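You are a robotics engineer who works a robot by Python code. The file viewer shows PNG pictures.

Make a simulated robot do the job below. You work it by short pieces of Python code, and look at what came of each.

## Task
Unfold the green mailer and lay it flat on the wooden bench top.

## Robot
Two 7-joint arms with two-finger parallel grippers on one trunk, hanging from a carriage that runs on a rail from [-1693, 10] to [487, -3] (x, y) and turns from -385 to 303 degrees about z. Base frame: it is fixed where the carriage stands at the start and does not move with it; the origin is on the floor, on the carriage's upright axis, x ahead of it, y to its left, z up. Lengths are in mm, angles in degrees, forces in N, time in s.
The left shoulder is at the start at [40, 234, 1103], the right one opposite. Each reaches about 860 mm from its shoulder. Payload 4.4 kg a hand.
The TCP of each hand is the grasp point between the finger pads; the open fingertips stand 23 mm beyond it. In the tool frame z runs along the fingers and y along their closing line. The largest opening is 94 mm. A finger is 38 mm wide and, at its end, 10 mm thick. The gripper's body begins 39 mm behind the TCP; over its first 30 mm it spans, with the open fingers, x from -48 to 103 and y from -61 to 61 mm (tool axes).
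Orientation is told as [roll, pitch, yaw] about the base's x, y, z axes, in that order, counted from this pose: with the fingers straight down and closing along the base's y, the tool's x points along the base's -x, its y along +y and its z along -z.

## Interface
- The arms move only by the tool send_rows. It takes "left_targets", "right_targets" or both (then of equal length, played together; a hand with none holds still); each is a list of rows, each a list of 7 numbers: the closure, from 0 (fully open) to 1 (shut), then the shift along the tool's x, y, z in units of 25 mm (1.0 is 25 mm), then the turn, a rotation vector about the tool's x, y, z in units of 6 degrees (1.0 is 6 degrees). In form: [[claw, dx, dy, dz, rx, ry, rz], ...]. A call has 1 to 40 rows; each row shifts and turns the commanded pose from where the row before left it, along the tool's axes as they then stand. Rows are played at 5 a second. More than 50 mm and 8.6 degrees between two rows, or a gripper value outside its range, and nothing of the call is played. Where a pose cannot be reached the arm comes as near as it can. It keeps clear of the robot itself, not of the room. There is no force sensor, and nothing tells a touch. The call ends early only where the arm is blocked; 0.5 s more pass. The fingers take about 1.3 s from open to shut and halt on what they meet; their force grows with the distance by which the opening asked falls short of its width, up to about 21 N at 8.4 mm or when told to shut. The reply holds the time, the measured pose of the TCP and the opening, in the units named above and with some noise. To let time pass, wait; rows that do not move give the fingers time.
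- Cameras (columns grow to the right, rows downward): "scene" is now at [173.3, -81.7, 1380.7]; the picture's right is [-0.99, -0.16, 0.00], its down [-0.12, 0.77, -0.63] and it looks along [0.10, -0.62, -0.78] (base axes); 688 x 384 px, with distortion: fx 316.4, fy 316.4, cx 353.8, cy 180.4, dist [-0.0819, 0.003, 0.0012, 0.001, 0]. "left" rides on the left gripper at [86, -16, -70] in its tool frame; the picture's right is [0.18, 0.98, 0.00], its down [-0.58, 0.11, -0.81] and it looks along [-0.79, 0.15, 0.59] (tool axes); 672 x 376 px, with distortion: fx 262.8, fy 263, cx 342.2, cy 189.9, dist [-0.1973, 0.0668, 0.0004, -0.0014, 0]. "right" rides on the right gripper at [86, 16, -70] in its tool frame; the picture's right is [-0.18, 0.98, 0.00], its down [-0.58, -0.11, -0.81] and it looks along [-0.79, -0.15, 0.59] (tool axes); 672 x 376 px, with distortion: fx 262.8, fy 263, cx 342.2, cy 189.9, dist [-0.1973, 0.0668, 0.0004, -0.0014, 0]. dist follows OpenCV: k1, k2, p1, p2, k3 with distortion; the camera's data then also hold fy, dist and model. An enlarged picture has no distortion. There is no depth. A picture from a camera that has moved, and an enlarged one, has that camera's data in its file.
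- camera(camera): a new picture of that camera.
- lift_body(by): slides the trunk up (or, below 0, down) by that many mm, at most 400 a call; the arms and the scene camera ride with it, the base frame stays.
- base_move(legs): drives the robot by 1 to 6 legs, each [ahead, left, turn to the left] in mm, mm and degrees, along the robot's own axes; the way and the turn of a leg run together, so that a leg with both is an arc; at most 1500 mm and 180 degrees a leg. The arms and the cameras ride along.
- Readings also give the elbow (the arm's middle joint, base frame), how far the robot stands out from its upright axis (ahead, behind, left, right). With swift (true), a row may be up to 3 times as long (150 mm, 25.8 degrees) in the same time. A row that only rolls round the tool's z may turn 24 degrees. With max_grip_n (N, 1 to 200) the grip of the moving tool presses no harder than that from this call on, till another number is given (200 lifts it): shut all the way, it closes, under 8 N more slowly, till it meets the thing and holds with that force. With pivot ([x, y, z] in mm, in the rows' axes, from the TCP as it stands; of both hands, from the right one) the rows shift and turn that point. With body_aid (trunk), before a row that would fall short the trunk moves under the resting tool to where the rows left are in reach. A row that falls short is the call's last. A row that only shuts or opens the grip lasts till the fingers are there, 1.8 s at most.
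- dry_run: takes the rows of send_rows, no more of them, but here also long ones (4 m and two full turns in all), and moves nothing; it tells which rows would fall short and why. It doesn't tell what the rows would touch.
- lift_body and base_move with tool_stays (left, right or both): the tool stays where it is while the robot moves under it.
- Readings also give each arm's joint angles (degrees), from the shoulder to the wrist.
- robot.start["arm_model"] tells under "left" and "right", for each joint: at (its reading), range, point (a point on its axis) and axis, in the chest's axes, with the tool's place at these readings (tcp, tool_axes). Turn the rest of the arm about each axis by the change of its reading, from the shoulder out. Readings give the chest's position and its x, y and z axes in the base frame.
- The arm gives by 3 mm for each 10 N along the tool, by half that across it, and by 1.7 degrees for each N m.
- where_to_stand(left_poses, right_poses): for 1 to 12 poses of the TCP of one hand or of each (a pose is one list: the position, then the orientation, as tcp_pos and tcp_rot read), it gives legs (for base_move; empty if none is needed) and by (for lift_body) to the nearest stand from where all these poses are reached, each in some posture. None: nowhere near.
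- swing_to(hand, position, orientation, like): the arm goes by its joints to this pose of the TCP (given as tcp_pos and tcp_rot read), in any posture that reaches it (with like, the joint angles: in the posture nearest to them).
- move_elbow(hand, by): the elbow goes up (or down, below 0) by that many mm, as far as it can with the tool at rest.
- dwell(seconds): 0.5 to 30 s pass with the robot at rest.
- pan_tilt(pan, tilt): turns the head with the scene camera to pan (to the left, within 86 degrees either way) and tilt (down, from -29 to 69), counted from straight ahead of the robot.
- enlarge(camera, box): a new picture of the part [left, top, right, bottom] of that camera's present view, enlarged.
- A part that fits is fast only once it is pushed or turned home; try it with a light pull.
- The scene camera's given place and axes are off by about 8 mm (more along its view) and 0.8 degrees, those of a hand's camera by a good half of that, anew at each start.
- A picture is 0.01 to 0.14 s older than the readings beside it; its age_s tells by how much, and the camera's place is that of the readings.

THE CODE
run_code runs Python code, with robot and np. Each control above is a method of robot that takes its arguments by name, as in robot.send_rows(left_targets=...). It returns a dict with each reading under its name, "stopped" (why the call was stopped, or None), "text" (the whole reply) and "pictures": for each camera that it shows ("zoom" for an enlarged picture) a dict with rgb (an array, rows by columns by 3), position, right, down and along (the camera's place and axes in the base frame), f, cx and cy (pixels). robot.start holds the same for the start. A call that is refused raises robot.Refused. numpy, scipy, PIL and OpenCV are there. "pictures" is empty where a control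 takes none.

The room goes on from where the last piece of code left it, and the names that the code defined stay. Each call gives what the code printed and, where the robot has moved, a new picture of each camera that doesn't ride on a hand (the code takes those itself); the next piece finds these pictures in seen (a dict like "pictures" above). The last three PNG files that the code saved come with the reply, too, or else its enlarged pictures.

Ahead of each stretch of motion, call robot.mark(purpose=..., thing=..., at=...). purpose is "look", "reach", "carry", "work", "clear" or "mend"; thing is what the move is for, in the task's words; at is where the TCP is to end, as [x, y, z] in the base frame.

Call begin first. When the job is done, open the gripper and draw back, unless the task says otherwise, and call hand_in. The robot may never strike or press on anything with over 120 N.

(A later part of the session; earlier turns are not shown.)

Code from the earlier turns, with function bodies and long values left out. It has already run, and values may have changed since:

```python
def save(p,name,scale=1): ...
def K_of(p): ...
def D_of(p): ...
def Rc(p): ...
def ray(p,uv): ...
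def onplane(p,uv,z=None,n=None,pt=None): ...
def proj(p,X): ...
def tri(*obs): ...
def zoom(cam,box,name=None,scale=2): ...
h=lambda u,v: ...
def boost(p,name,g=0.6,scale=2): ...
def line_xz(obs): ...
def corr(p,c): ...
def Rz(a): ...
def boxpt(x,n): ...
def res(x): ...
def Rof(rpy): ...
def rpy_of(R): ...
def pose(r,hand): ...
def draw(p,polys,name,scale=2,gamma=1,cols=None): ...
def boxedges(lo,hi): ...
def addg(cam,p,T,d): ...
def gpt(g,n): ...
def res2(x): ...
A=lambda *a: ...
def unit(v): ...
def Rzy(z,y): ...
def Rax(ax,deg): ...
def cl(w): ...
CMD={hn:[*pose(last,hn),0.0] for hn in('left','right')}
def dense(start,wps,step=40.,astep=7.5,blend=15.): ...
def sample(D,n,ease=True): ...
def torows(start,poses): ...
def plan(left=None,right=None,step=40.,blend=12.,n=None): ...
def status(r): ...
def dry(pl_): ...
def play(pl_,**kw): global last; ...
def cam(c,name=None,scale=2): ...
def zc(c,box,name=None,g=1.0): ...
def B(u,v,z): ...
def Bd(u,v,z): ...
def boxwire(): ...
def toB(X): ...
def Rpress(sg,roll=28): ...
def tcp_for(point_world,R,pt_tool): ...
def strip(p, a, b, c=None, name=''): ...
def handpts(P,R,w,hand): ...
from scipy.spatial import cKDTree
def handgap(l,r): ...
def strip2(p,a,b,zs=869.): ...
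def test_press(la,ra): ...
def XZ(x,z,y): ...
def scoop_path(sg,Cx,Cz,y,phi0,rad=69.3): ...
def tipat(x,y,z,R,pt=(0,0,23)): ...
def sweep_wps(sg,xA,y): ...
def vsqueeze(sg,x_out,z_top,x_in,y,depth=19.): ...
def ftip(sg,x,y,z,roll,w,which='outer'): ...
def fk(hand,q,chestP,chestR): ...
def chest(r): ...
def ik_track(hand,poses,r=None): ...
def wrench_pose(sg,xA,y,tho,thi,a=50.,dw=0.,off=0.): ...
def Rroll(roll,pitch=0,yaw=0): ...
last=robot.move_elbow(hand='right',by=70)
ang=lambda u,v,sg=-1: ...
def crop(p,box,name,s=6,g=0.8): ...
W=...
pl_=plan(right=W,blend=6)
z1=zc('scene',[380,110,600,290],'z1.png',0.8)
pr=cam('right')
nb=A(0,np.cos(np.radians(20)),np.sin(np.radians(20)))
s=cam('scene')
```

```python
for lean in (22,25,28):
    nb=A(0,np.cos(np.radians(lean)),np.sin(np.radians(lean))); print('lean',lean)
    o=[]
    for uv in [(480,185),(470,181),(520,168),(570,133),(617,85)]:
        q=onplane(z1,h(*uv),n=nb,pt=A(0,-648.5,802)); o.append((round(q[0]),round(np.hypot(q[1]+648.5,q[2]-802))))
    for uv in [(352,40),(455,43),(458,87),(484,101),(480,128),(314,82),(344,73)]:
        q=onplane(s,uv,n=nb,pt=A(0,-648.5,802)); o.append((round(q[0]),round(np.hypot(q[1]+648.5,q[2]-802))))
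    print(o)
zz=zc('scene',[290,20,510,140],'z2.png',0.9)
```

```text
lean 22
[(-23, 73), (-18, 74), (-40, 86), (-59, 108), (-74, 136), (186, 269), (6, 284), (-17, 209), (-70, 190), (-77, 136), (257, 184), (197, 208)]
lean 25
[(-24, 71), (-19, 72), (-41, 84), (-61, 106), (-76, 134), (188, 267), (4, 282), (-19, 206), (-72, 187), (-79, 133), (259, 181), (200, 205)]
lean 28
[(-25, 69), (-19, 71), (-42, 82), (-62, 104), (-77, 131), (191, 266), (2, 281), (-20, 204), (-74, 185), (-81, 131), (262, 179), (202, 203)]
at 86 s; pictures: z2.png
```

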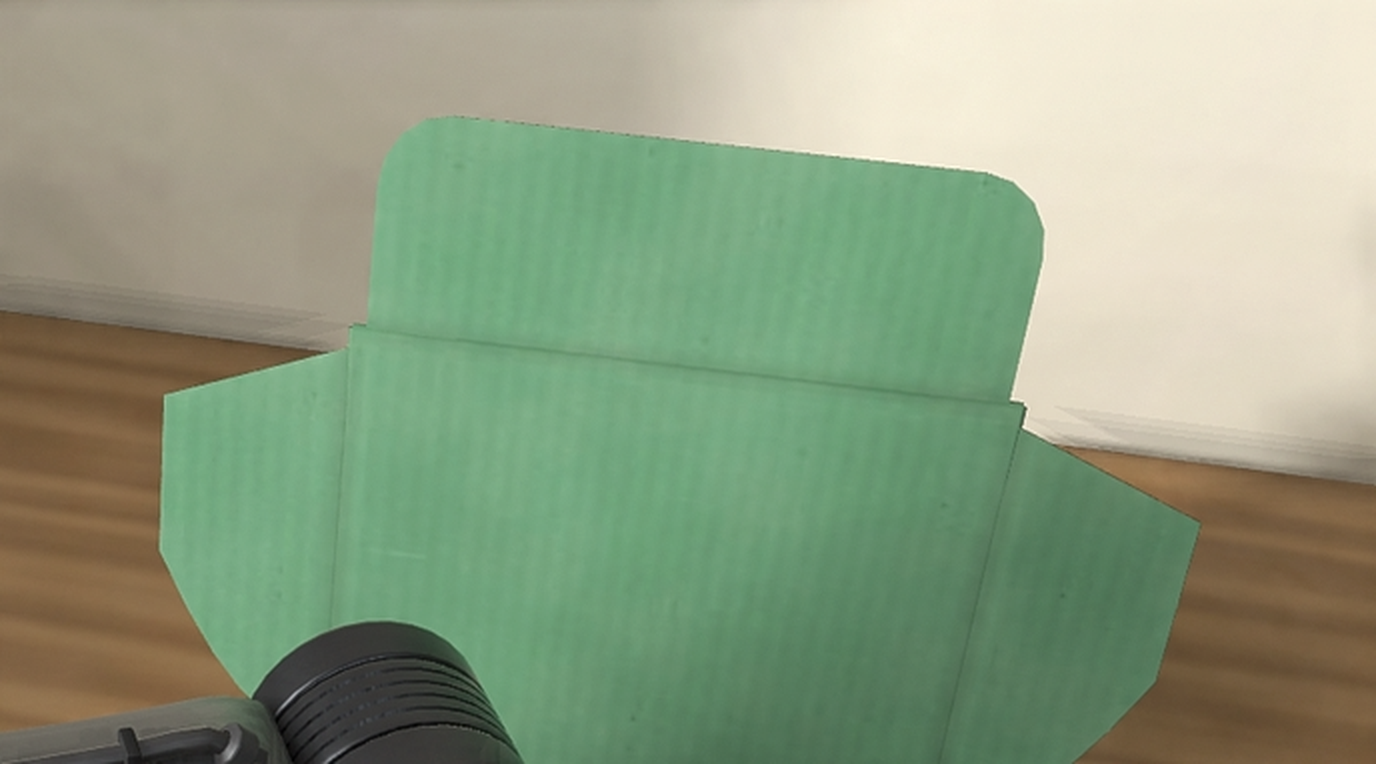

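```python
import cv2
rad=np.radians
def panels(S):
    """outline polygons (3D) of the mailer's panels; S: dict of angles (from flat), centre c"""
    cx,cy=S.get('c',(90.,-574.)); z0=801.5; out={}
    out['floor']=[A(cx-117,cy-74.5,z0),A(cx+117,cy-74.5,z0),A(cx+117,cy+74.5,z0),A(cx-117,cy+74.5,z0)]
    for nm,sy in(('F',1),('K',-1)):
        a=rad(S[nm]); o=A(cx,cy+sy*74.5,z0); up=A(0,sy*np.cos(a),np.sin(a)); nin=A(0,-sy*np.sin(a),np.cos(a)); ex=A(1,0,0)
        out[nm]=[o-114*ex,o+114*ex,o+114*ex+69*up,o-114*ex+69*up]
        for sd,sg in(('l',1),('r',-1)):
            e=rad(S[nm+sd]); d=sg*ex*np.cos(e)+nin*np.sin(e)
            out[nm+sd]=[o+sg*114*ex+u*d+v*up for u,v in((0,3),(62,8),(62,56),(34,66),(0,66))]
        if nm=='K':
            out['lid']=[o+u*ex+v*up for u,v in((-109,69),(109,69),(109,216),(105,216),(103,270),(88,282),(-88,282),(-103,270),(-105,216),(-109,216))]
            for sd,sg in(('l',1),('r',-1)):
                out['dust'+sd]=[o+sg*(109+u)*ex+v*up for u,v in((0,72),(22,84),(42,106),(58,134),(57,187),(0,206))]
    for sd,sg in(('l',1),('r',-1)):
        a,b=rad(S[sd+'o']),rad(S[sd+'i']); o=A(cx+sg*117,cy,z0); d1=A(sg*np.cos(a),0,np.sin(a)); d2=A(sg*np.cos(b),0,np.sin(b)); ey=A(0,1,0)
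        out[sd+'o']=[o-74*ey,o+74*ey,o+74*ey+71*d1,o-74*ey+71*d1]; k=o+71*d1
        out[sd+'i']=[k-71*ey,k+71*ey,k+71*ey+76*d2,k-71*ey+76*d2]
    return {k:np.array(v) for k,v in out.items()}
def cloud(poly,st=3.):
    pts=[]
    for i in range(1,len(poly)-1):
        a,b,c=poly[0],poly[i],poly[i+1]; n=int(max(np.linalg.norm(b-a),np.linalg.norm(c-a),np.linalg.norm(c-b))/st)+1
        u,v=np.meshgrid(np.linspace(0,1,n+1),np.linspace(0,1,n+1)); m=u+v<=1+1e-9
        pts.append(a+u[m][:,None]*(b-a)+v[m][:,None]*(c-a))
    return np.concatenate(pts)
def gaps(S,hand,ps,names=None,lim=25):
    PP=panels(S); hp=cKDTree(handpts(ps[0],ps[1],94*(1-ps[2]),hand)); o={}
    for k,v in PP.items():
        if names and k not in names: continue
        d=hp.query(cloud(v),distance_upper_bound=60)[0].min()
        if d<lim: o[k]=round(float(d))
    return o
def showm(p,S,name,g=0.8): draw(p,[list(v)+[v[0]] for v in panels(S).values()],name,gamma=g)
S=dict(F=69,K=65,Fl=70,Fr=68,Kl=70,Kr=68,lo=13,li=52,ro=0,ri=3)
showm(z1,S,'m1.png'); showm(s,S,'m2.png')
```

```text
at 86 s; pictures: m1.png, m2.png
```

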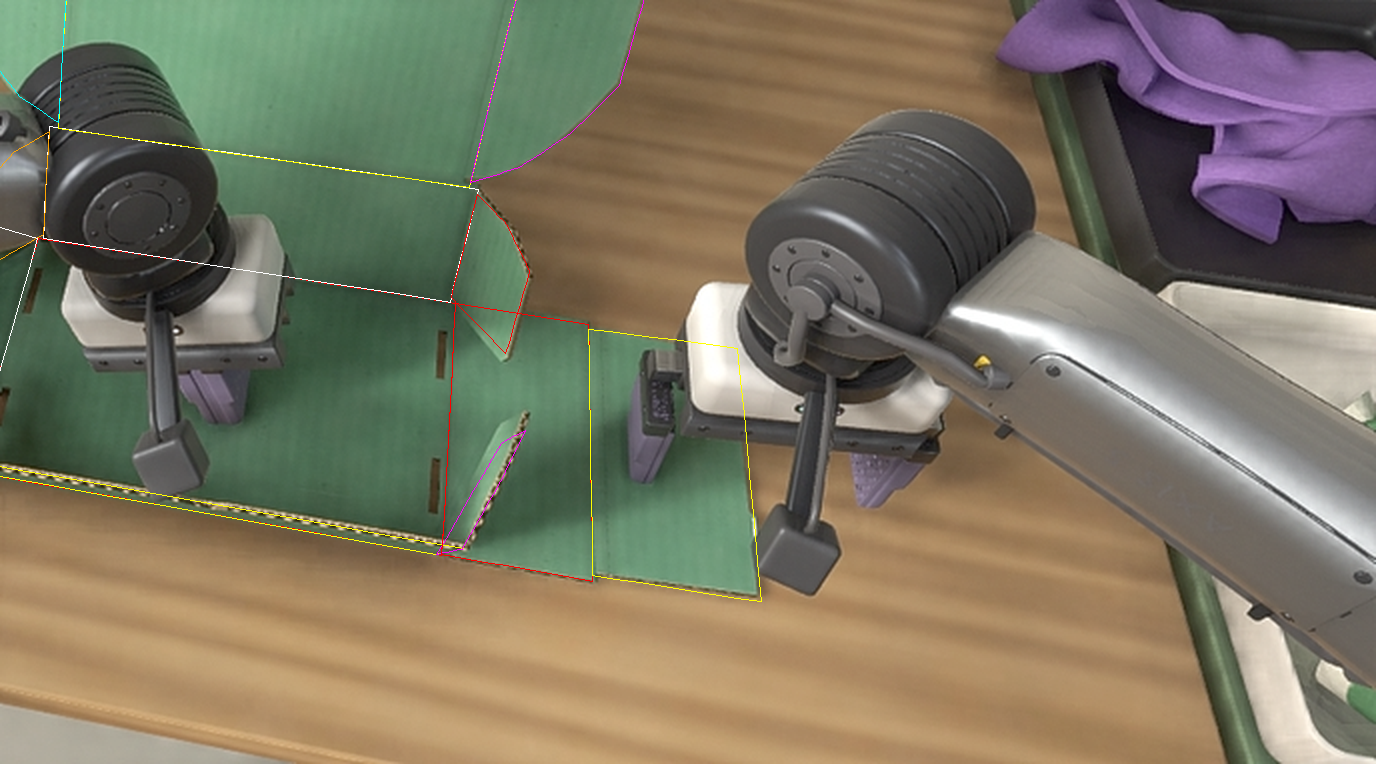

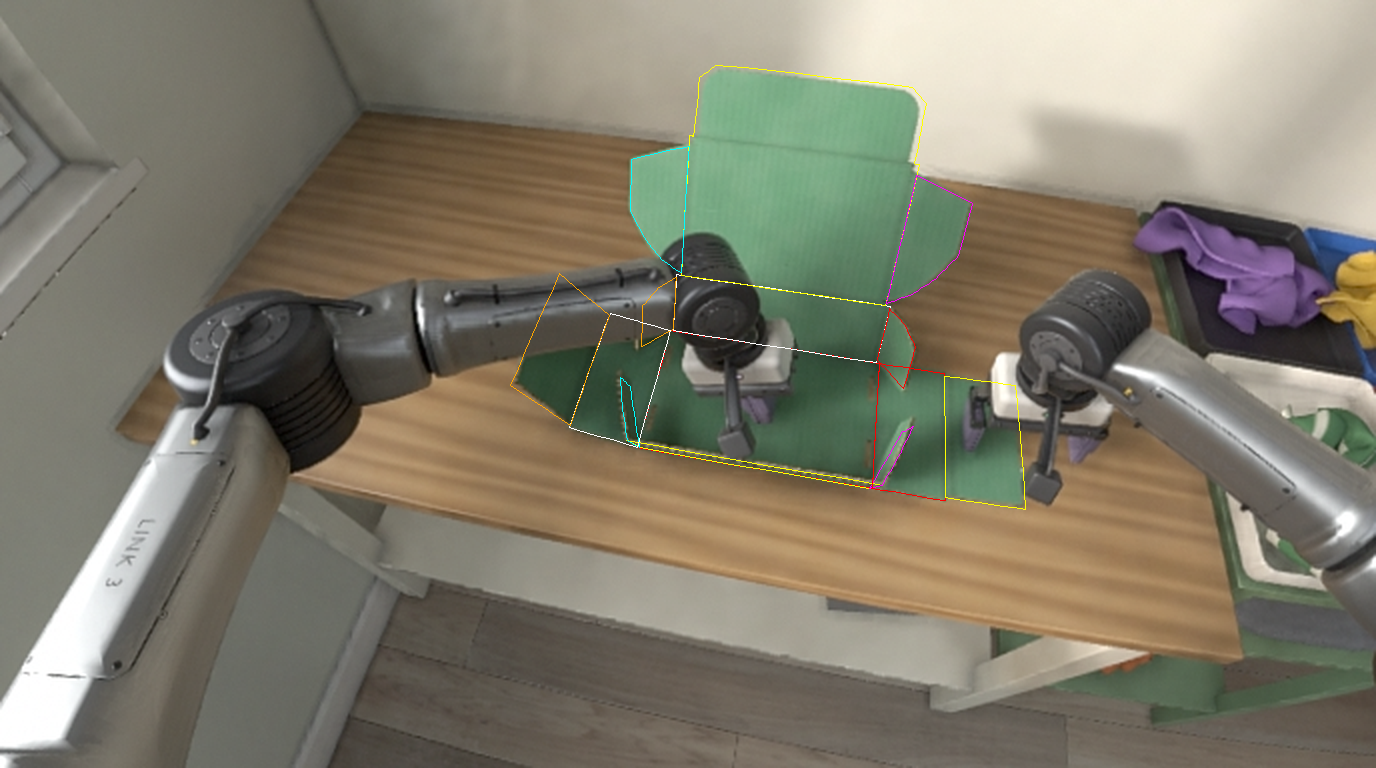

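```python
def earframe(S,nm,sg):
    cx,cy=S.get('c',(90.,-574.)); sy=1 if nm=='F' else -1; a=rad(S[nm])
    return A(cx+sg*114,cy+sy*74.5,801.5),A(sg,0,0),A(0,sy*np.cos(a),np.sin(a)),A(0,-sy*np.sin(a),np.cos(a))
def earpush(S,nm,sg,hand,ps):
    o,ex,up,nin=earframe(S,nm,sg); q=handpts(ps[0],ps[1],94*(1-ps[2]),hand)-o
    u,v,n=q@ex,q@up,q@nin; r=np.hypot(u,n); m=(v>3)&(v<66)&(r<66)
    if not m.any(): return None
    a=np.degrees(np.arctan2(n,u))[m]; i=a.argmin(); return round(a[i]),round(r[m][i]),round(v[m][i])
def ear_wps(sg,cx=90.,cy=-574.,over=0):
    X=lambda du:cx+sg*(114+du)
    def T(du,dy,z,pitch,st=22,roll=0):
        R=Rroll(-sg*roll,pitch); return (tipat(X(du),cy+dy,z,R),R,1.0,st)
    back=[T(-2,-18,852,0),T(2,-34,846,0),T(28,-41,842,4),T(48,-62,836,14),T(52,-84,830,26),T(48,-98-over,826,32,14)]
    front=[T(-2,14,856,0),T(2,32,846,0),T(28,38,842,0),T(48,58,838,0),T(52,76,836,0),T(48,90+over,834,0,14)]
    return back,front
S.update(ro=14,ri=25)
bk,fr=ear_wps(-1)
for nm,W in(('K',bk),('F',fr)):
    for w in W: print(nm,np.round(w[0]),earpush(S,nm,-1,'right',w),gaps(S,'right',w),round(handgap(CMD['left'],w)))
```

```text
K [ -22. -592.  875.] (82, 56, 30) {'Kr': 13} 50
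K [ -26. -608.  869.] (72, 51, 52) {'Kr': 3} 52
K [ -52. -613.  865.] (39, 49, 32) {'Kr': 1} 75
K [ -72. -630.  858.] (11, 59, 38) {'Fr': 15, 'Kr': 11, 'ro': 16, 'ri': 19} 91
K [ -76. -648.  851.] (-11, 43, 45) {'Fr': 1, 'Kr': 4, 'ro': 5, 'ri': 10} 94
K [ -72. -660.  846.] (-29, 44, 48) {'Fr': 2, 'Kr': 1, 'dustr': 24, 'ro': 8, 'ri': 16} 90
F [ -22. -560.  879.] (82, 59, 36) {'Fr': 14} 52
F [ -26. -542.  869.] (71, 49, 55) {'Fr': 3} 52
F [ -52. -536.  865.] (39, 49, 32) {'Fr': 0} 76
F [ -72. -516.  861.] (10, 59, 35) {'Fr': 11, 'ro': 22, 'ri': 24} 94
F [ -76. -498.  859.] (-9, 43, 40) {'Fr': 20, 'ro': 19, 'ri': 20} 98
F [ -72. -484.  857.] (-28, 43, 43) {'Fr': 20, 'ro': 18, 'ri': 21} 97
at 86 s; pictures: none, as the robot has not moved
```

```python
def ear_wps(sg,cx=90.,cy=-574.,over=0):
    X=lambda du:cx+sg*(114+du)
    def T(du,dy,z,pitch,st=22,roll=0):
        R=Rroll(-sg*roll,pitch); return (tipat(X(du),cy+dy,z,R),R,1.0,st)
    back=[T(-2,-18,852,0),T(2,-34,846,0),T(28,-42,842,3),T(46,-60,838,10),T(54,-82,834,18),T(50,-97-over,831,23,14)]
    front=[T(-2,14,856,0),T(2,32,846,0),T(28,39,842,0),T(46,58,838,0),T(54,76,836,0),T(50,89+over,834,0,14)]
    return back,front
bk,fr=ear_wps(-1)
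S2=dict(S,Fr=5)
for w in bk: print(np.round(w[0]),earpush(S2,'K',-1,'right',w),gaps(S2,'right',w),round(handgap(CMD['left'],w)))
R0=Rroll(0); T0=lambda x,y,z,st=30,c=1.0,R=R0:(tipat(x,y,z,R),R,c,st)
W=[T0(-150,-574,850,25,0.35,Rroll(-4)),T0(-100,-572,868,25,0.85),T0(-60,-570,868,22,1.0),T0(-26,-566,862,20)]+fr[1:]
pl_=plan(right=W,blend=5)
for ps in pl_['right']: print(np.round(ps[0]),round(ps[2],2),earpush(S,'F',-1,'right',ps),gaps(S,'right',ps),round(handgap(CMD['left'],ps)))
```

```text
[ -22. -592.  875.] (82, 56, 30) {'Kr': 13} 50
[ -26. -608.  869.] (72, 51, 52) {'Kr': 3} 52
[ -52. -615.  865.] (38, 48, 32) {'Kr': 1} 76
[ -70. -630.  861.] (13, 57, 38) {'Kr': 9, 'ro': 19, 'ri': 23} 90
[ -78. -649.  856.] (-9, 45, 46) {'Kr': 11, 'dustr': 22, 'ro': 11, 'ri': 12} 99
[ -74. -662.  852.] (-27, 45, 50) {'Kr': 2, 'lid': 23, 'dustr': 14, 'ro': 9, 'ri': 15} 95
[-167. -574.  840.] 0.08 None {'ro': 20, 'ri': 1} 166
[-156. -574.  859.] 0.24 None {'ro': 21, 'ri': 2} 165
[-144. -574.  874.] 0.4 None {'ri': 9} 163
[-128. -573.  880.] 0.56 None {'ri': 9} 151
[-113. -573.  886.] 0.71 None {'ri': 23} 140
[ -97. -572.  891.] 0.86 None {} 126
[ -76. -571.  891.] 0.94 None {'Fr': 22} 106
[ -56. -569.  890.] 1.0 None {'Fr': 14, 'Kr': 25} 87
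[ -37. -567.  887.] 1.0 None {'Fr': 10} 68
[ -26. -559.  880.] 1.0 (78, 59, 38) {'Fr': 10} 56
[ -28. -543.  870.] 1.0 (69, 51, 55) {'Fr': 1} 54
[ -47. -536.  866.] 1.0 (44, 45, 32) {'Fr': 1} 71
[ -63. -524.  863.] 1.0 (21, 52, 34) {'Fr': 2} 85
[ -74. -507.  860.] 1.0 (2, 60, 37) {'Fr': 14, 'ro': 21, 'ri': 22} 96
[ -76. -491.  858.] 1.0 (-18, 44, 41) {'Fr': 22, 'ro': 18, 'ri': 19} 99
[ -74. -485.  857.] 1.0 (-26, 45, 42) {'Fr': 22, 'ro': 18, 'ri': 19} 99
at 86 s; pictures: none, as the robot has not moved
```

```python
W=[T0(-150,-574,850,25,0.35,Rroll(-4)),T0(-100,-575,868,25,0.85),T0(-60,-575,868,22,1.0),T0(-26,-570,862,20)]+fr[1:]
pl_=plan(right=W,blend=4)
dry(pl_)
robot.mark(purpose='work',thing='front right ear of the green mailer',at=[float(v) for v in W[-1][0]])
r=play(pl_)
za=zc('scene',[400,150,540,290],'z1.png',0.8)
W=[T0(-72,-520,840,25),T0(-36,-558,848,28),T0(-22,-585,852,22)]
pl_=plan(right=W,blend=8)
print([gaps(dict(S,Fr=0),'right',ps) for ps in pl_['right']])
robot.mark(purpose='reach',thing='back right ear of the green mailer',at=[float(v) for v in W[-1][0]])
r=play(pl_)
z1=zc('scene',[400,150,540,290],'z2.png',0.8)
pr=cam('right'); boost(pr,'r.png',0.7)
```

```text
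DRY 16 rows: every row is in reach
left [  92.9 -567.   825.9] rpy [-20.   -0.1 -90. ] open 0.1 err [-0.9 -1.   4.5] 90.0 deg elbow [422.5, -392.8, 1024.3] q [77.2, 22.8, -90.8, 84.5, 88.4, -65.6, 60.5]
right [ -74.8 -486.7  857.9] rpy [ -0.1  -0.3 -90.1] open 0.0 err [-0.8 -1.7  0.9] 90.1 deg elbow [-366.6, -335.5, 1009.9] q [72.2, 37.6, -80.6, 108.3, -104.1, 92.8, -111.3]
t 89.8 stopped None chest [74.6, -1.5, 1102.9]
[{'Fr': 1, 'ro': 20, 'ri': 21}, {'Fr': 14, 'ro': 24}, {}, {}, {'Kr': 16}, {'Kr': 16}]
left [  92.9 -567.   825.9] rpy [-20.   -0.1 -90. ] open 0.1 err [-0.9 -1.   4.5] 90.0 deg elbow [422.5, -392.8, 1024.3] q [77.2, 22.8, -90.8, 84.5, 88.4, -65.5, 60.5]
right [ -22.5 -586.3  874.7] rpy [  0.    0.  -90.1] open 0.0 err [-0.5 -1.3 -0.3] 90.1 deg elbow [-280.1, -387.1, 1027.0] q [76.8, 22.8, -80.2, 82.4, -102.7, 92.9, -122.2]
t 91.4 stopped None chest [74.7, -1.4, 1102.9]
at 91 s; pictures: scene, z1.png, z2.png, r.png
```

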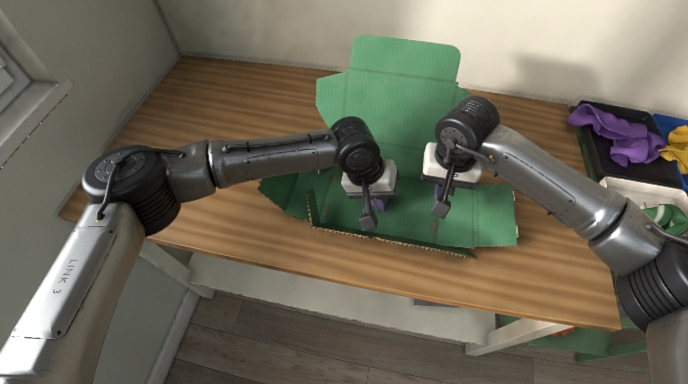

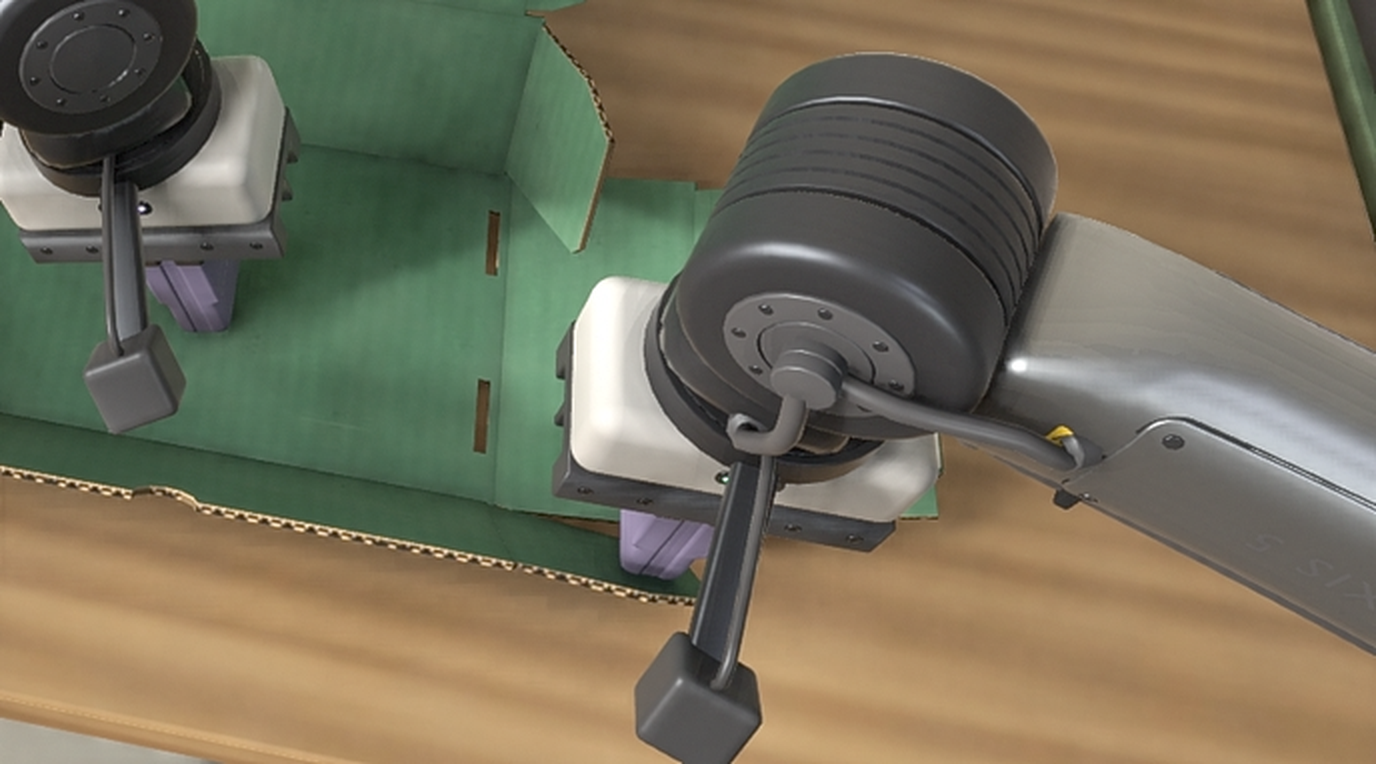

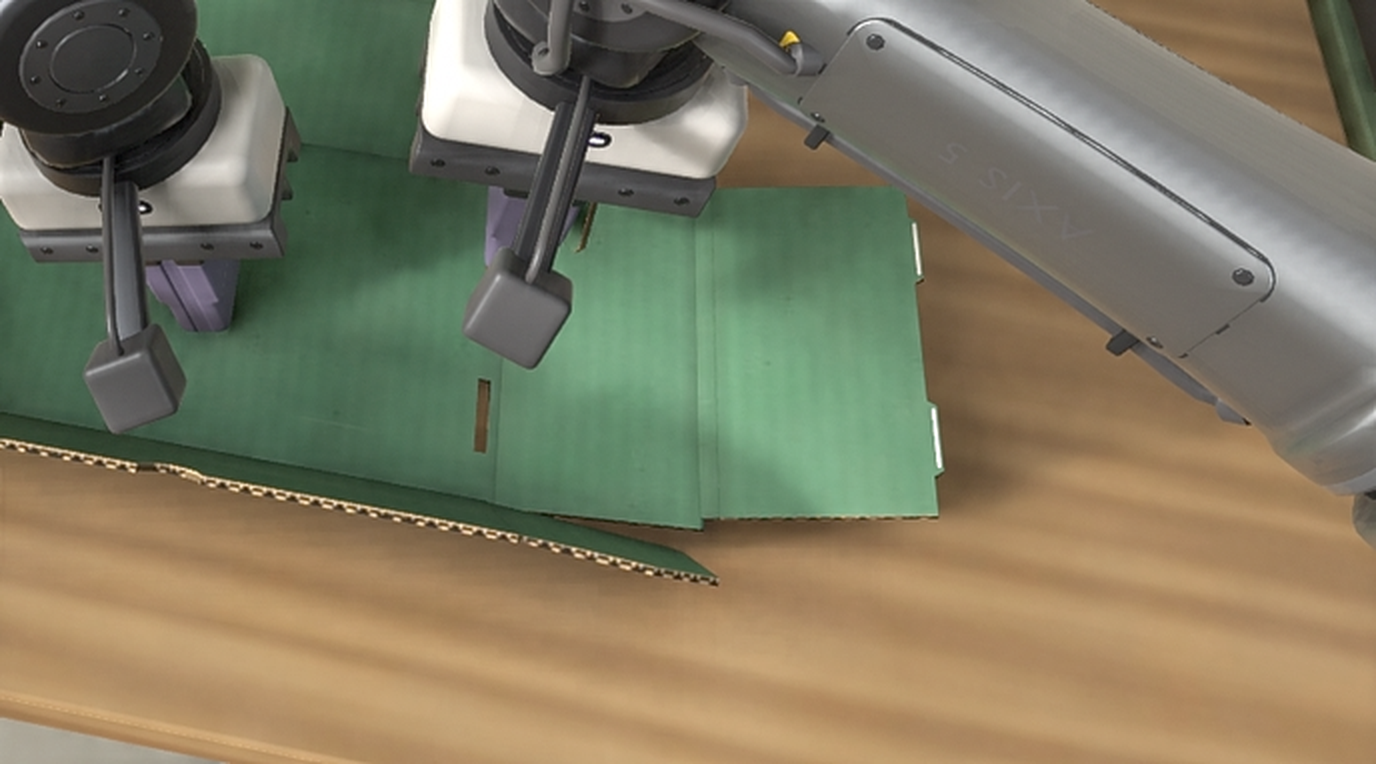

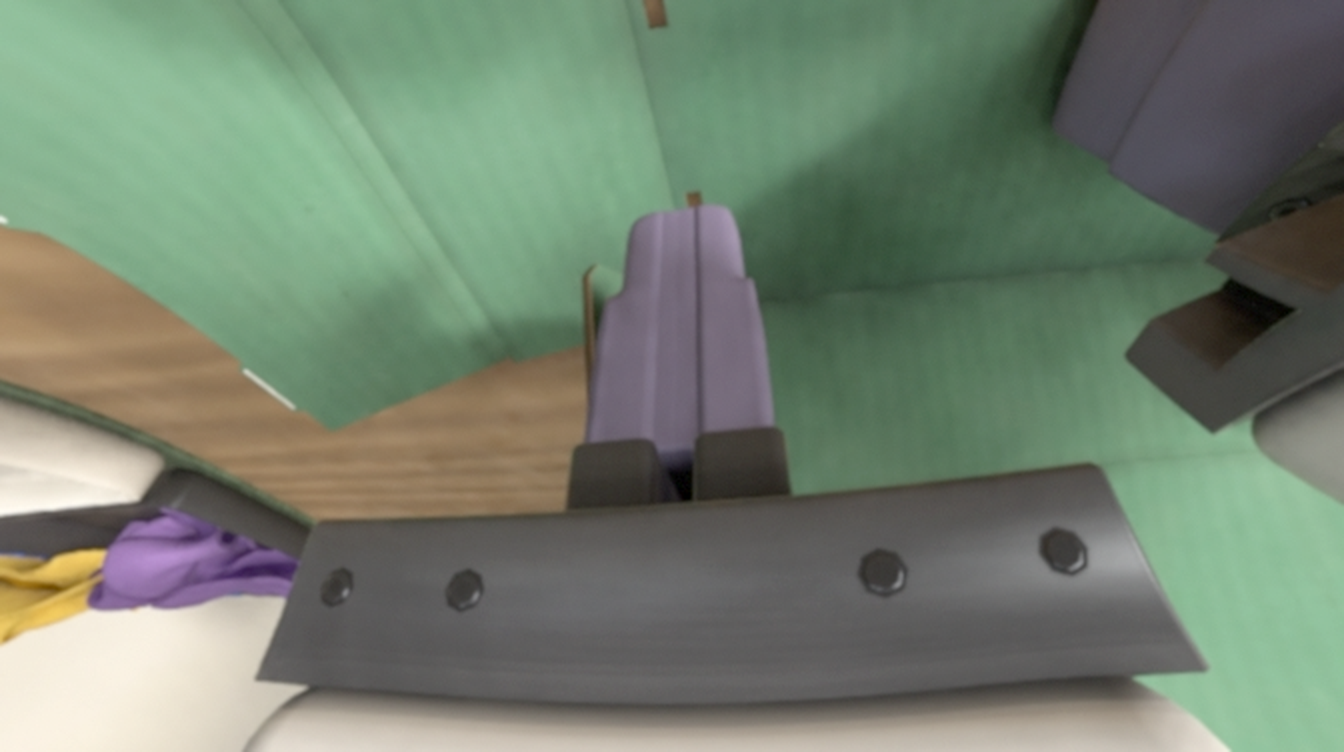

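```python
R0=np.diag([-1.,1,-1]); RV=Rroll(0)
T0=lambda x,y,z,st=30,c=1.0,R=RV:(tipat(x,y,z,R),R,c,st)
status(last)
from scipy.optimize import least_squares
def fit(S,keys,obs):
    """obs: (picture, uv, panel, vertex index)"""
    def f(x):
        S_=dict(S,**dict(zip(keys,x))); PP=panels(S_)
        return np.concatenate([proj(p,PP[nm][i][None])[0]-np.array(uv) for p,uv,nm,i in obs])
    r=least_squares(f,[S[k] for k in keys]); print({k:round(v,1) for k,v in zip(keys,r.x)},np.round(r.fun,1)); return dict(S,**dict(zip(keys,r.x)))
S['Fr']=0
S=fit(S,['F','Fr','ro','ri'],[(z1,h(522,540),'F',3),(z1,h(717,580),'Fr',2),(z1,h(703,528),'ro',2),(z1,h(938,517),'ri',2),(z1,h(903,187),'ri',3),(pr,h(333,430),'ri',3),(pr,h(520,362),'ro',3)])
showm(z1,S,'m1.png')
Sa=fit(S,['F','Fr'],[(za,h(517,567),'F',3),(za,h(695,602),'Fr',3)])
showm(za,Sa,'m2.png')
```

```text
left [  92.9 -567.   825.9] rpy [-20.   -0.1 -90. ] open 0.1 err [-0.9 -1.   4.5] 0.1 deg elbow [422.5, -392.8, 1024.3] q [77.2, 22.8, -90.8, 84.5, 88.4, -65.5, 60.5]
right [ -22.5 -586.3  874.7] rpy [  0.    0.  -90.1] open 0.0 err [-0.5 -1.3 -0.3] 0.1 deg elbow [-280.1, -387.1, 1027.0] q [76.8, 22.8, -80.2, 82.4, -102.7, 92.9, -122.2]
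t 91.4 stopped None chest [74.7, -1.4, 1102.9]
{'F': np.float64(56.8), 'Fr': np.float64(-3.1), 'ro': np.float64(9.5), 'ri': np.float64(20.1)} [-3.5 -0.3 -9.4 -2.  -1.9 -1.9  0.9  4.   0.4 -3.1  5.2  0.5  0.6 -0.1]
{'F': np.float64(49.3), 'Fr': np.float64(-1.0)} [ -3.5  -0.  -40.2  -8.6]
at 91 s; pictures: m1.png, m2.png
```

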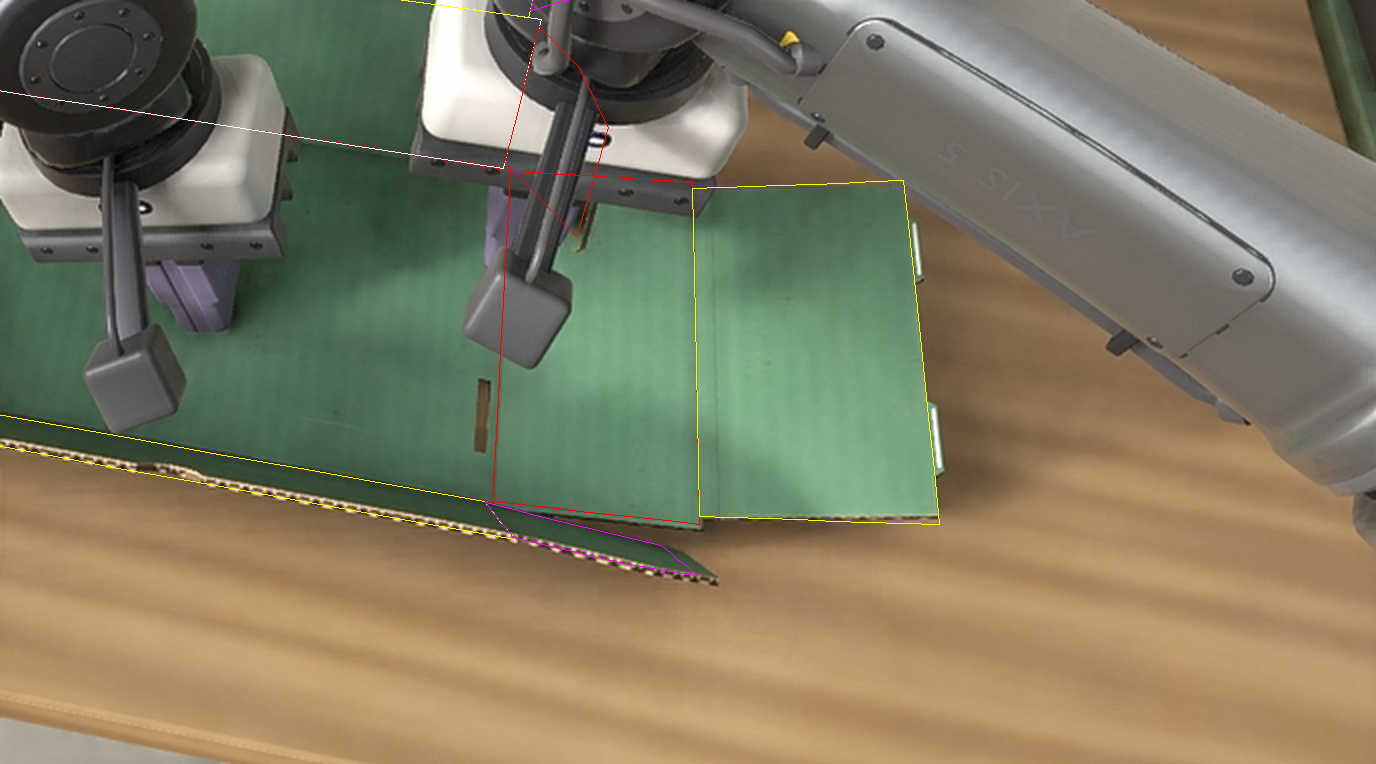

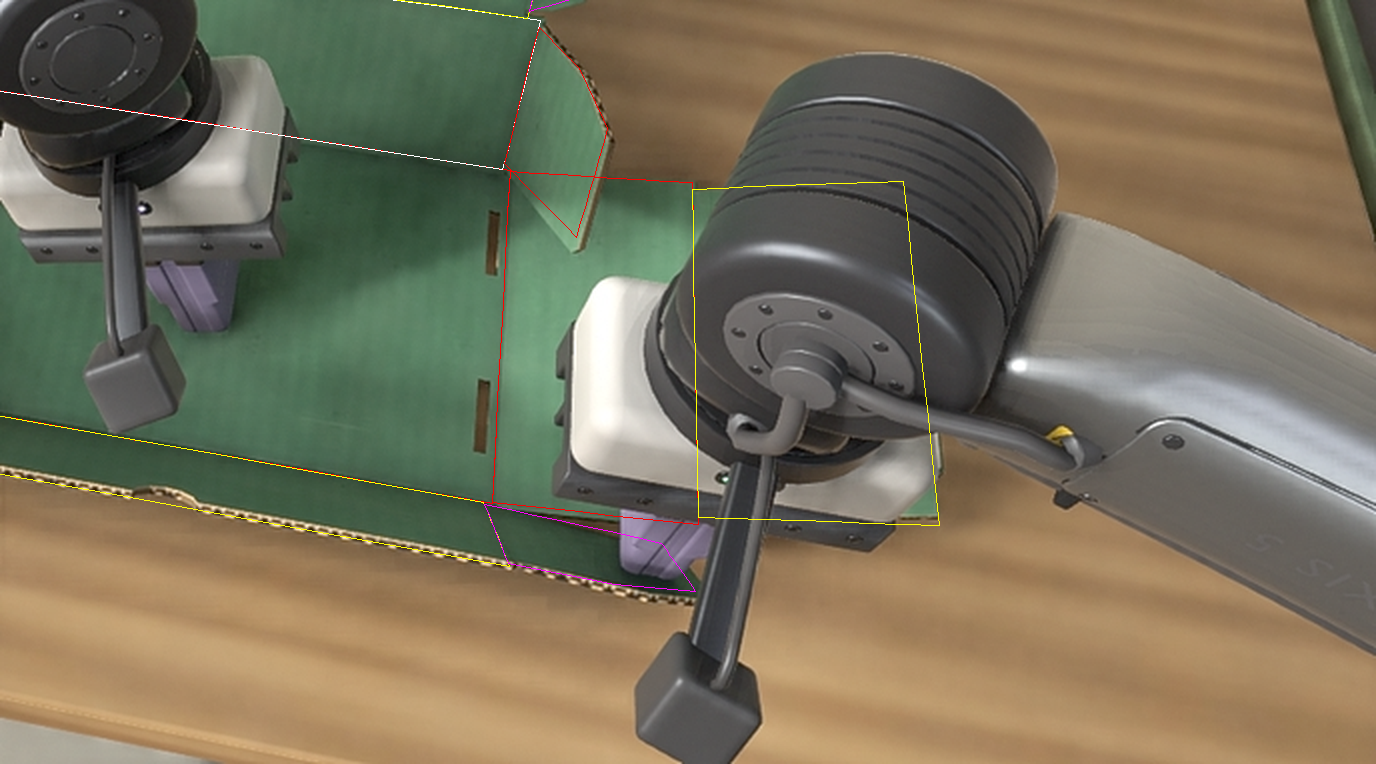

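```python
W=bk[1:]
pl_=plan(right=W,blend=4)
for ps in pl_['right']: print(np.round(ps[0]),earpush(S,'K',-1,'right',ps),gaps(S,'right',ps),round(handgap(CMD['left'],ps)))
dry(pl_)
robot.mark(purpose='work',thing='back right ear of the green mailer',at=[float(v) for v in W[-1][0]])
r=play(pl_)
za=zc('scene',[380,60,560,240],'z1.png',0.8)
pr=cam('right'); boost(pr,'r.png',0.7)
```

```text
[ -24. -595.  872.] (77, 63, 50) {'Kr': 10} 51
[ -32. -609.  868.] (64, 41, 31) {'Kr': 1} 57
[ -51. -615.  865.] (39, 47, 32) {'Kr': 0} 75
[ -66. -627.  861.] (17, 55, 37) {'Kr': 5} 87
[ -75. -643.  857.] (0, 41, 43) {'Kr': 12, 'dustr': 25, 'ro': 19, 'ri': 21} 95
[ -76. -656.  854.] (-19, 44, 48) {'Kr': 5, 'dustr': 18, 'ro': 14, 'ri': 17} 97
[ -74. -662.  852.] (-27, 45, 50) {'Kr': 2, 'lid': 23, 'dustr': 14, 'ro': 14, 'ri': 19} 95
DRY 7 rows: every row is in reach
left [  92.8 -567.4  825.9] rpy [-20.   -0.1 -89.9] open 0.1 err [-1.  -1.4  4.5] 0.1 deg elbow [422.5, -392.8, 1024.3] q [77.2, 22.8, -90.8, 84.5, 88.4, -65.5, 60.5]
right [ -73.8 -664.1  851.3] rpy [ -0.1 -22.9 -90.1] open 0.0 err [ 0.2 -2.1 -0.9] 0.2 deg elbow [-307.7, -370.1, 1018.0] q [75.3, 27.4, -82.7, 80.0, -121.4, 74.2, -125.7]
t 93.2 stopped None chest [74.5, -1.3, 1102.9]
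at 93 s; pictures: scene, z1.png, r.png
```

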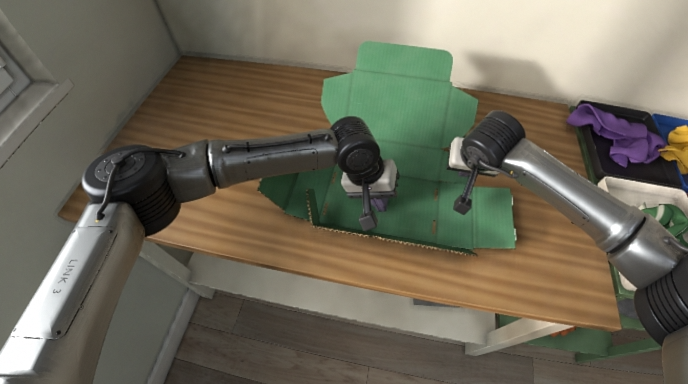

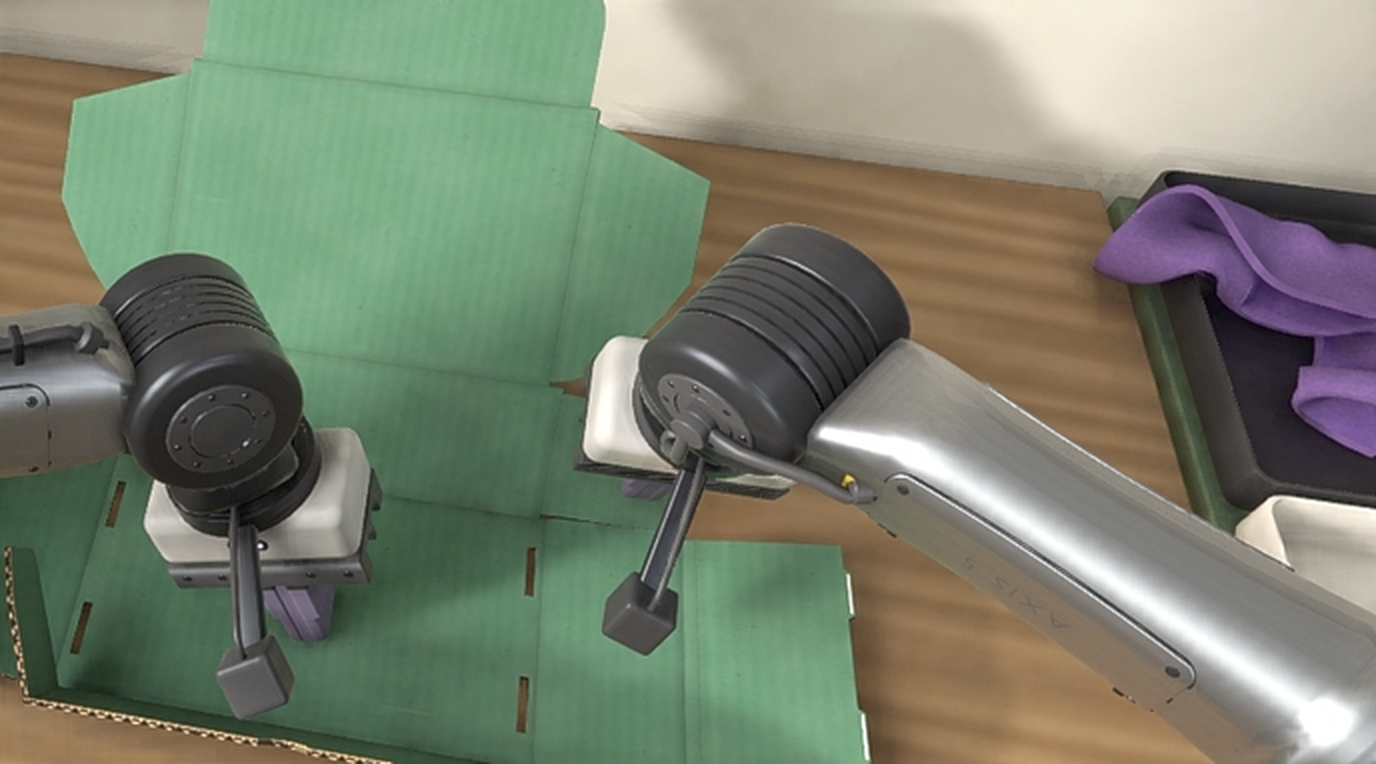

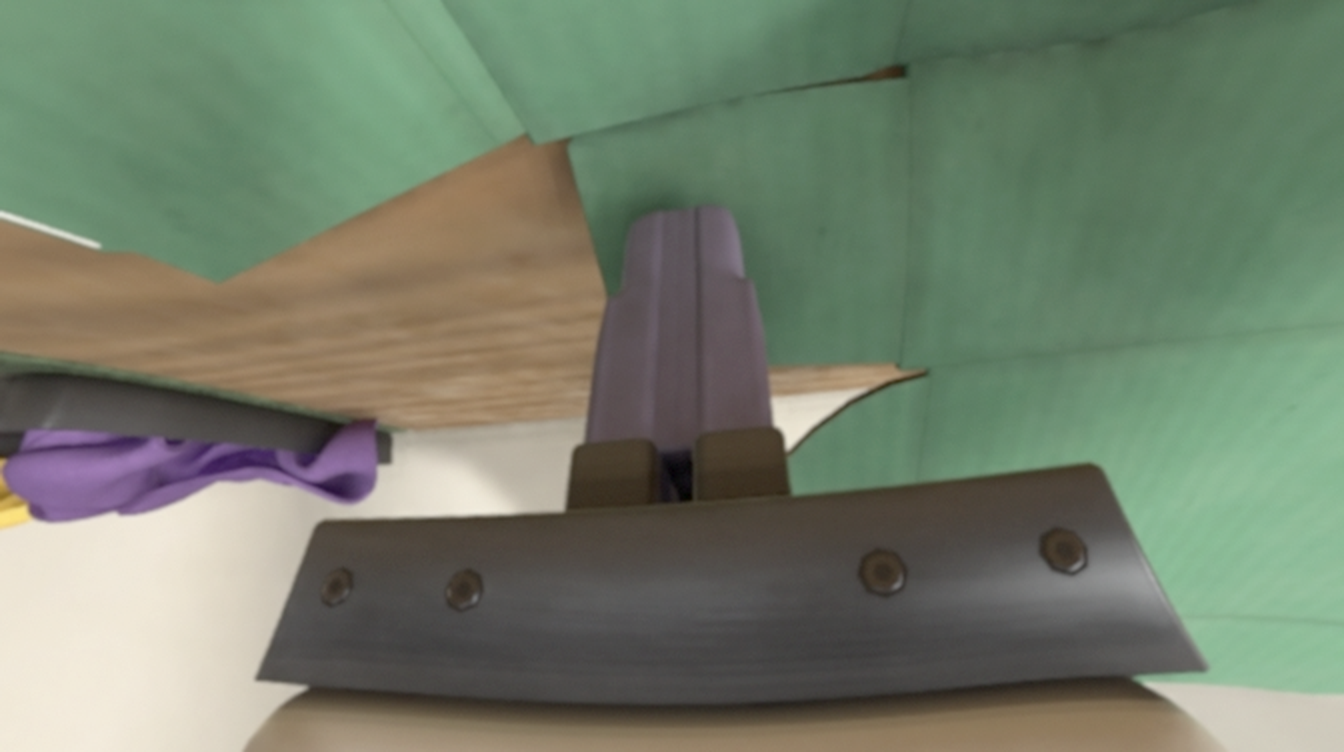

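```python
S=fit(dict(S,Kr=0),['K','Kr'],[(pr,h(901,366),'K',3),(za,h(598,108),'lid',9),(za,h(192,58),'lid',2),(pr,h(568,143),'Kr',1)])
def wallpt(nm,x,th,s_,pitch,off=0,st=20,cy=-574.):
    """finger's leading tip edge at s_ along the wall (angle th), off mm above its face"""
    sy=1 if nm=='F' else -1; R=Rroll(0,pitch); a=rad(th)
    P=A(x,cy+sy*74.5,801.5)+s_*A(0,sy*np.cos(a),np.sin(a))+(1.2+off)*A(0,-sy*np.sin(a),np.cos(a))
    return (tipat(*P,R,(sy*18,0,23)),R,1.0,st)
W=[wallpt('K',-60,50,54,18,12),wallpt('K',-20,50,56,12,10),wallpt('K',0,45,58,8,1),wallpt('K',0,28,59,3,0,14),wallpt('K',0,10,60,0,0,12),wallpt('K',0,0,60,0,-4,6)]
pl_=plan(right=W,blend=4)
for ps in pl_['right']: print(np.round(ps[0]),gaps(dict(S,K=52),'right',ps),round(handgap(CMD['left'],ps)))
dry(pl_)
```

```text
{'K': np.float64(40.6), 'Kr': np.float64(6.8)} [ 3.2 -1.2  2.2 -1.3 -1.3 -1.  17.8  6.9]
[ -68. -657.  858.] {'Kr': 0, 'ro': 20} 91
[ -55. -650.  868.] {'K': 24, 'Kr': 5} 80
[ -36. -652.  869.] {'K': 10, 'Kr': 7, 'lid': 17, 'dustr': 20} 64
[ -18. -655.  869.] {'K': 7, 'Kr': 6, 'lid': 13, 'dustr': 16} 50
[  -2. -666.  865.] {'K': 0, 'Kr': 12, 'lid': 6, 'dustr': 10} 38
[  -0. -676.  856.] {'K': 1, 'Kr': 11, 'lid': 2, 'dustr': 5} 35
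[   0. -684.  847.] {'K': 0, 'Kr': 10, 'lid': 1, 'dustr': 0} 32
[   0. -689.  836.] {'floor': 24, 'K': 0, 'Kr': 10, 'lid': 0, 'dustr': 0} 32
[   0. -690.  830.] {'floor': 23, 'K': 0, 'Kr': 9, 'lid': 0, 'dustr': 0} 33
[   0. -690.  825.] {'floor': 23, 'K': 1, 'Kr': 7, 'lid': 0, 'dustr': 0} 33
[   0. -690.  822.] {'floor': 23, 'K': 1, 'Kr': 6, 'lid': 1, 'dustr': 1} 33
DRY 11 rows: every row is in reach
at 93 s; pictures: scene
```

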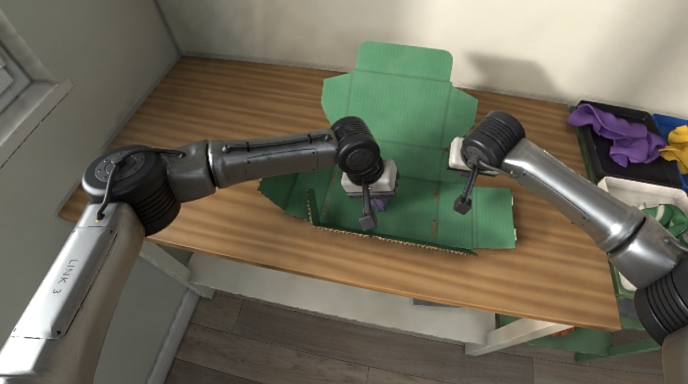

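```python
W=[wallpt('K',-60,48,54,18,10),wallpt('K',-24,47,56,12,8),wallpt('K',-5,42,58,8,1),wallpt('K',-5,26,59,3,0,14),wallpt('K',-5,10,60,0,0,12),wallpt('K',-5,0,60,0,-4,6)]
pl_=plan(right=W,blend=4)
robot.mark(purpose='work',thing='back wall and lid of the green mailer',at=[float(v) for v in W[-1][0]])
r=play(pl_)
za=zc('scene',[290,50,540,190],'z1.png',0.8)
robot.dwell(seconds=4)
pr=cam('right'); boost(pr,'r.png',0.7)
```

```text
left [  93.  -567.6  826. ] rpy [-20.   -0.1 -89.9] open 0.1 err [-0.8 -1.6  4.6] 0.1 deg elbow [422.5, -392.8, 1024.3] q [77.2, 22.8, -90.8, 84.5, 88.4, -65.5, 60.5]
right [  -5.7 -691.4  825.1] rpy [  0.    0.  -89.9] open 0.0 err [-0.7 -0.9  3.4] 0.1 deg elbow [-161.5, -402.6, 1024.9] q [77.1, 4.5, -81.3, 39.6, -104.2, 84.9, -145.8]
t 95.5 stopped None chest [74.5, -1.7, 1103.1]
at 100 s; pictures: scene, z1.png, r.png
```

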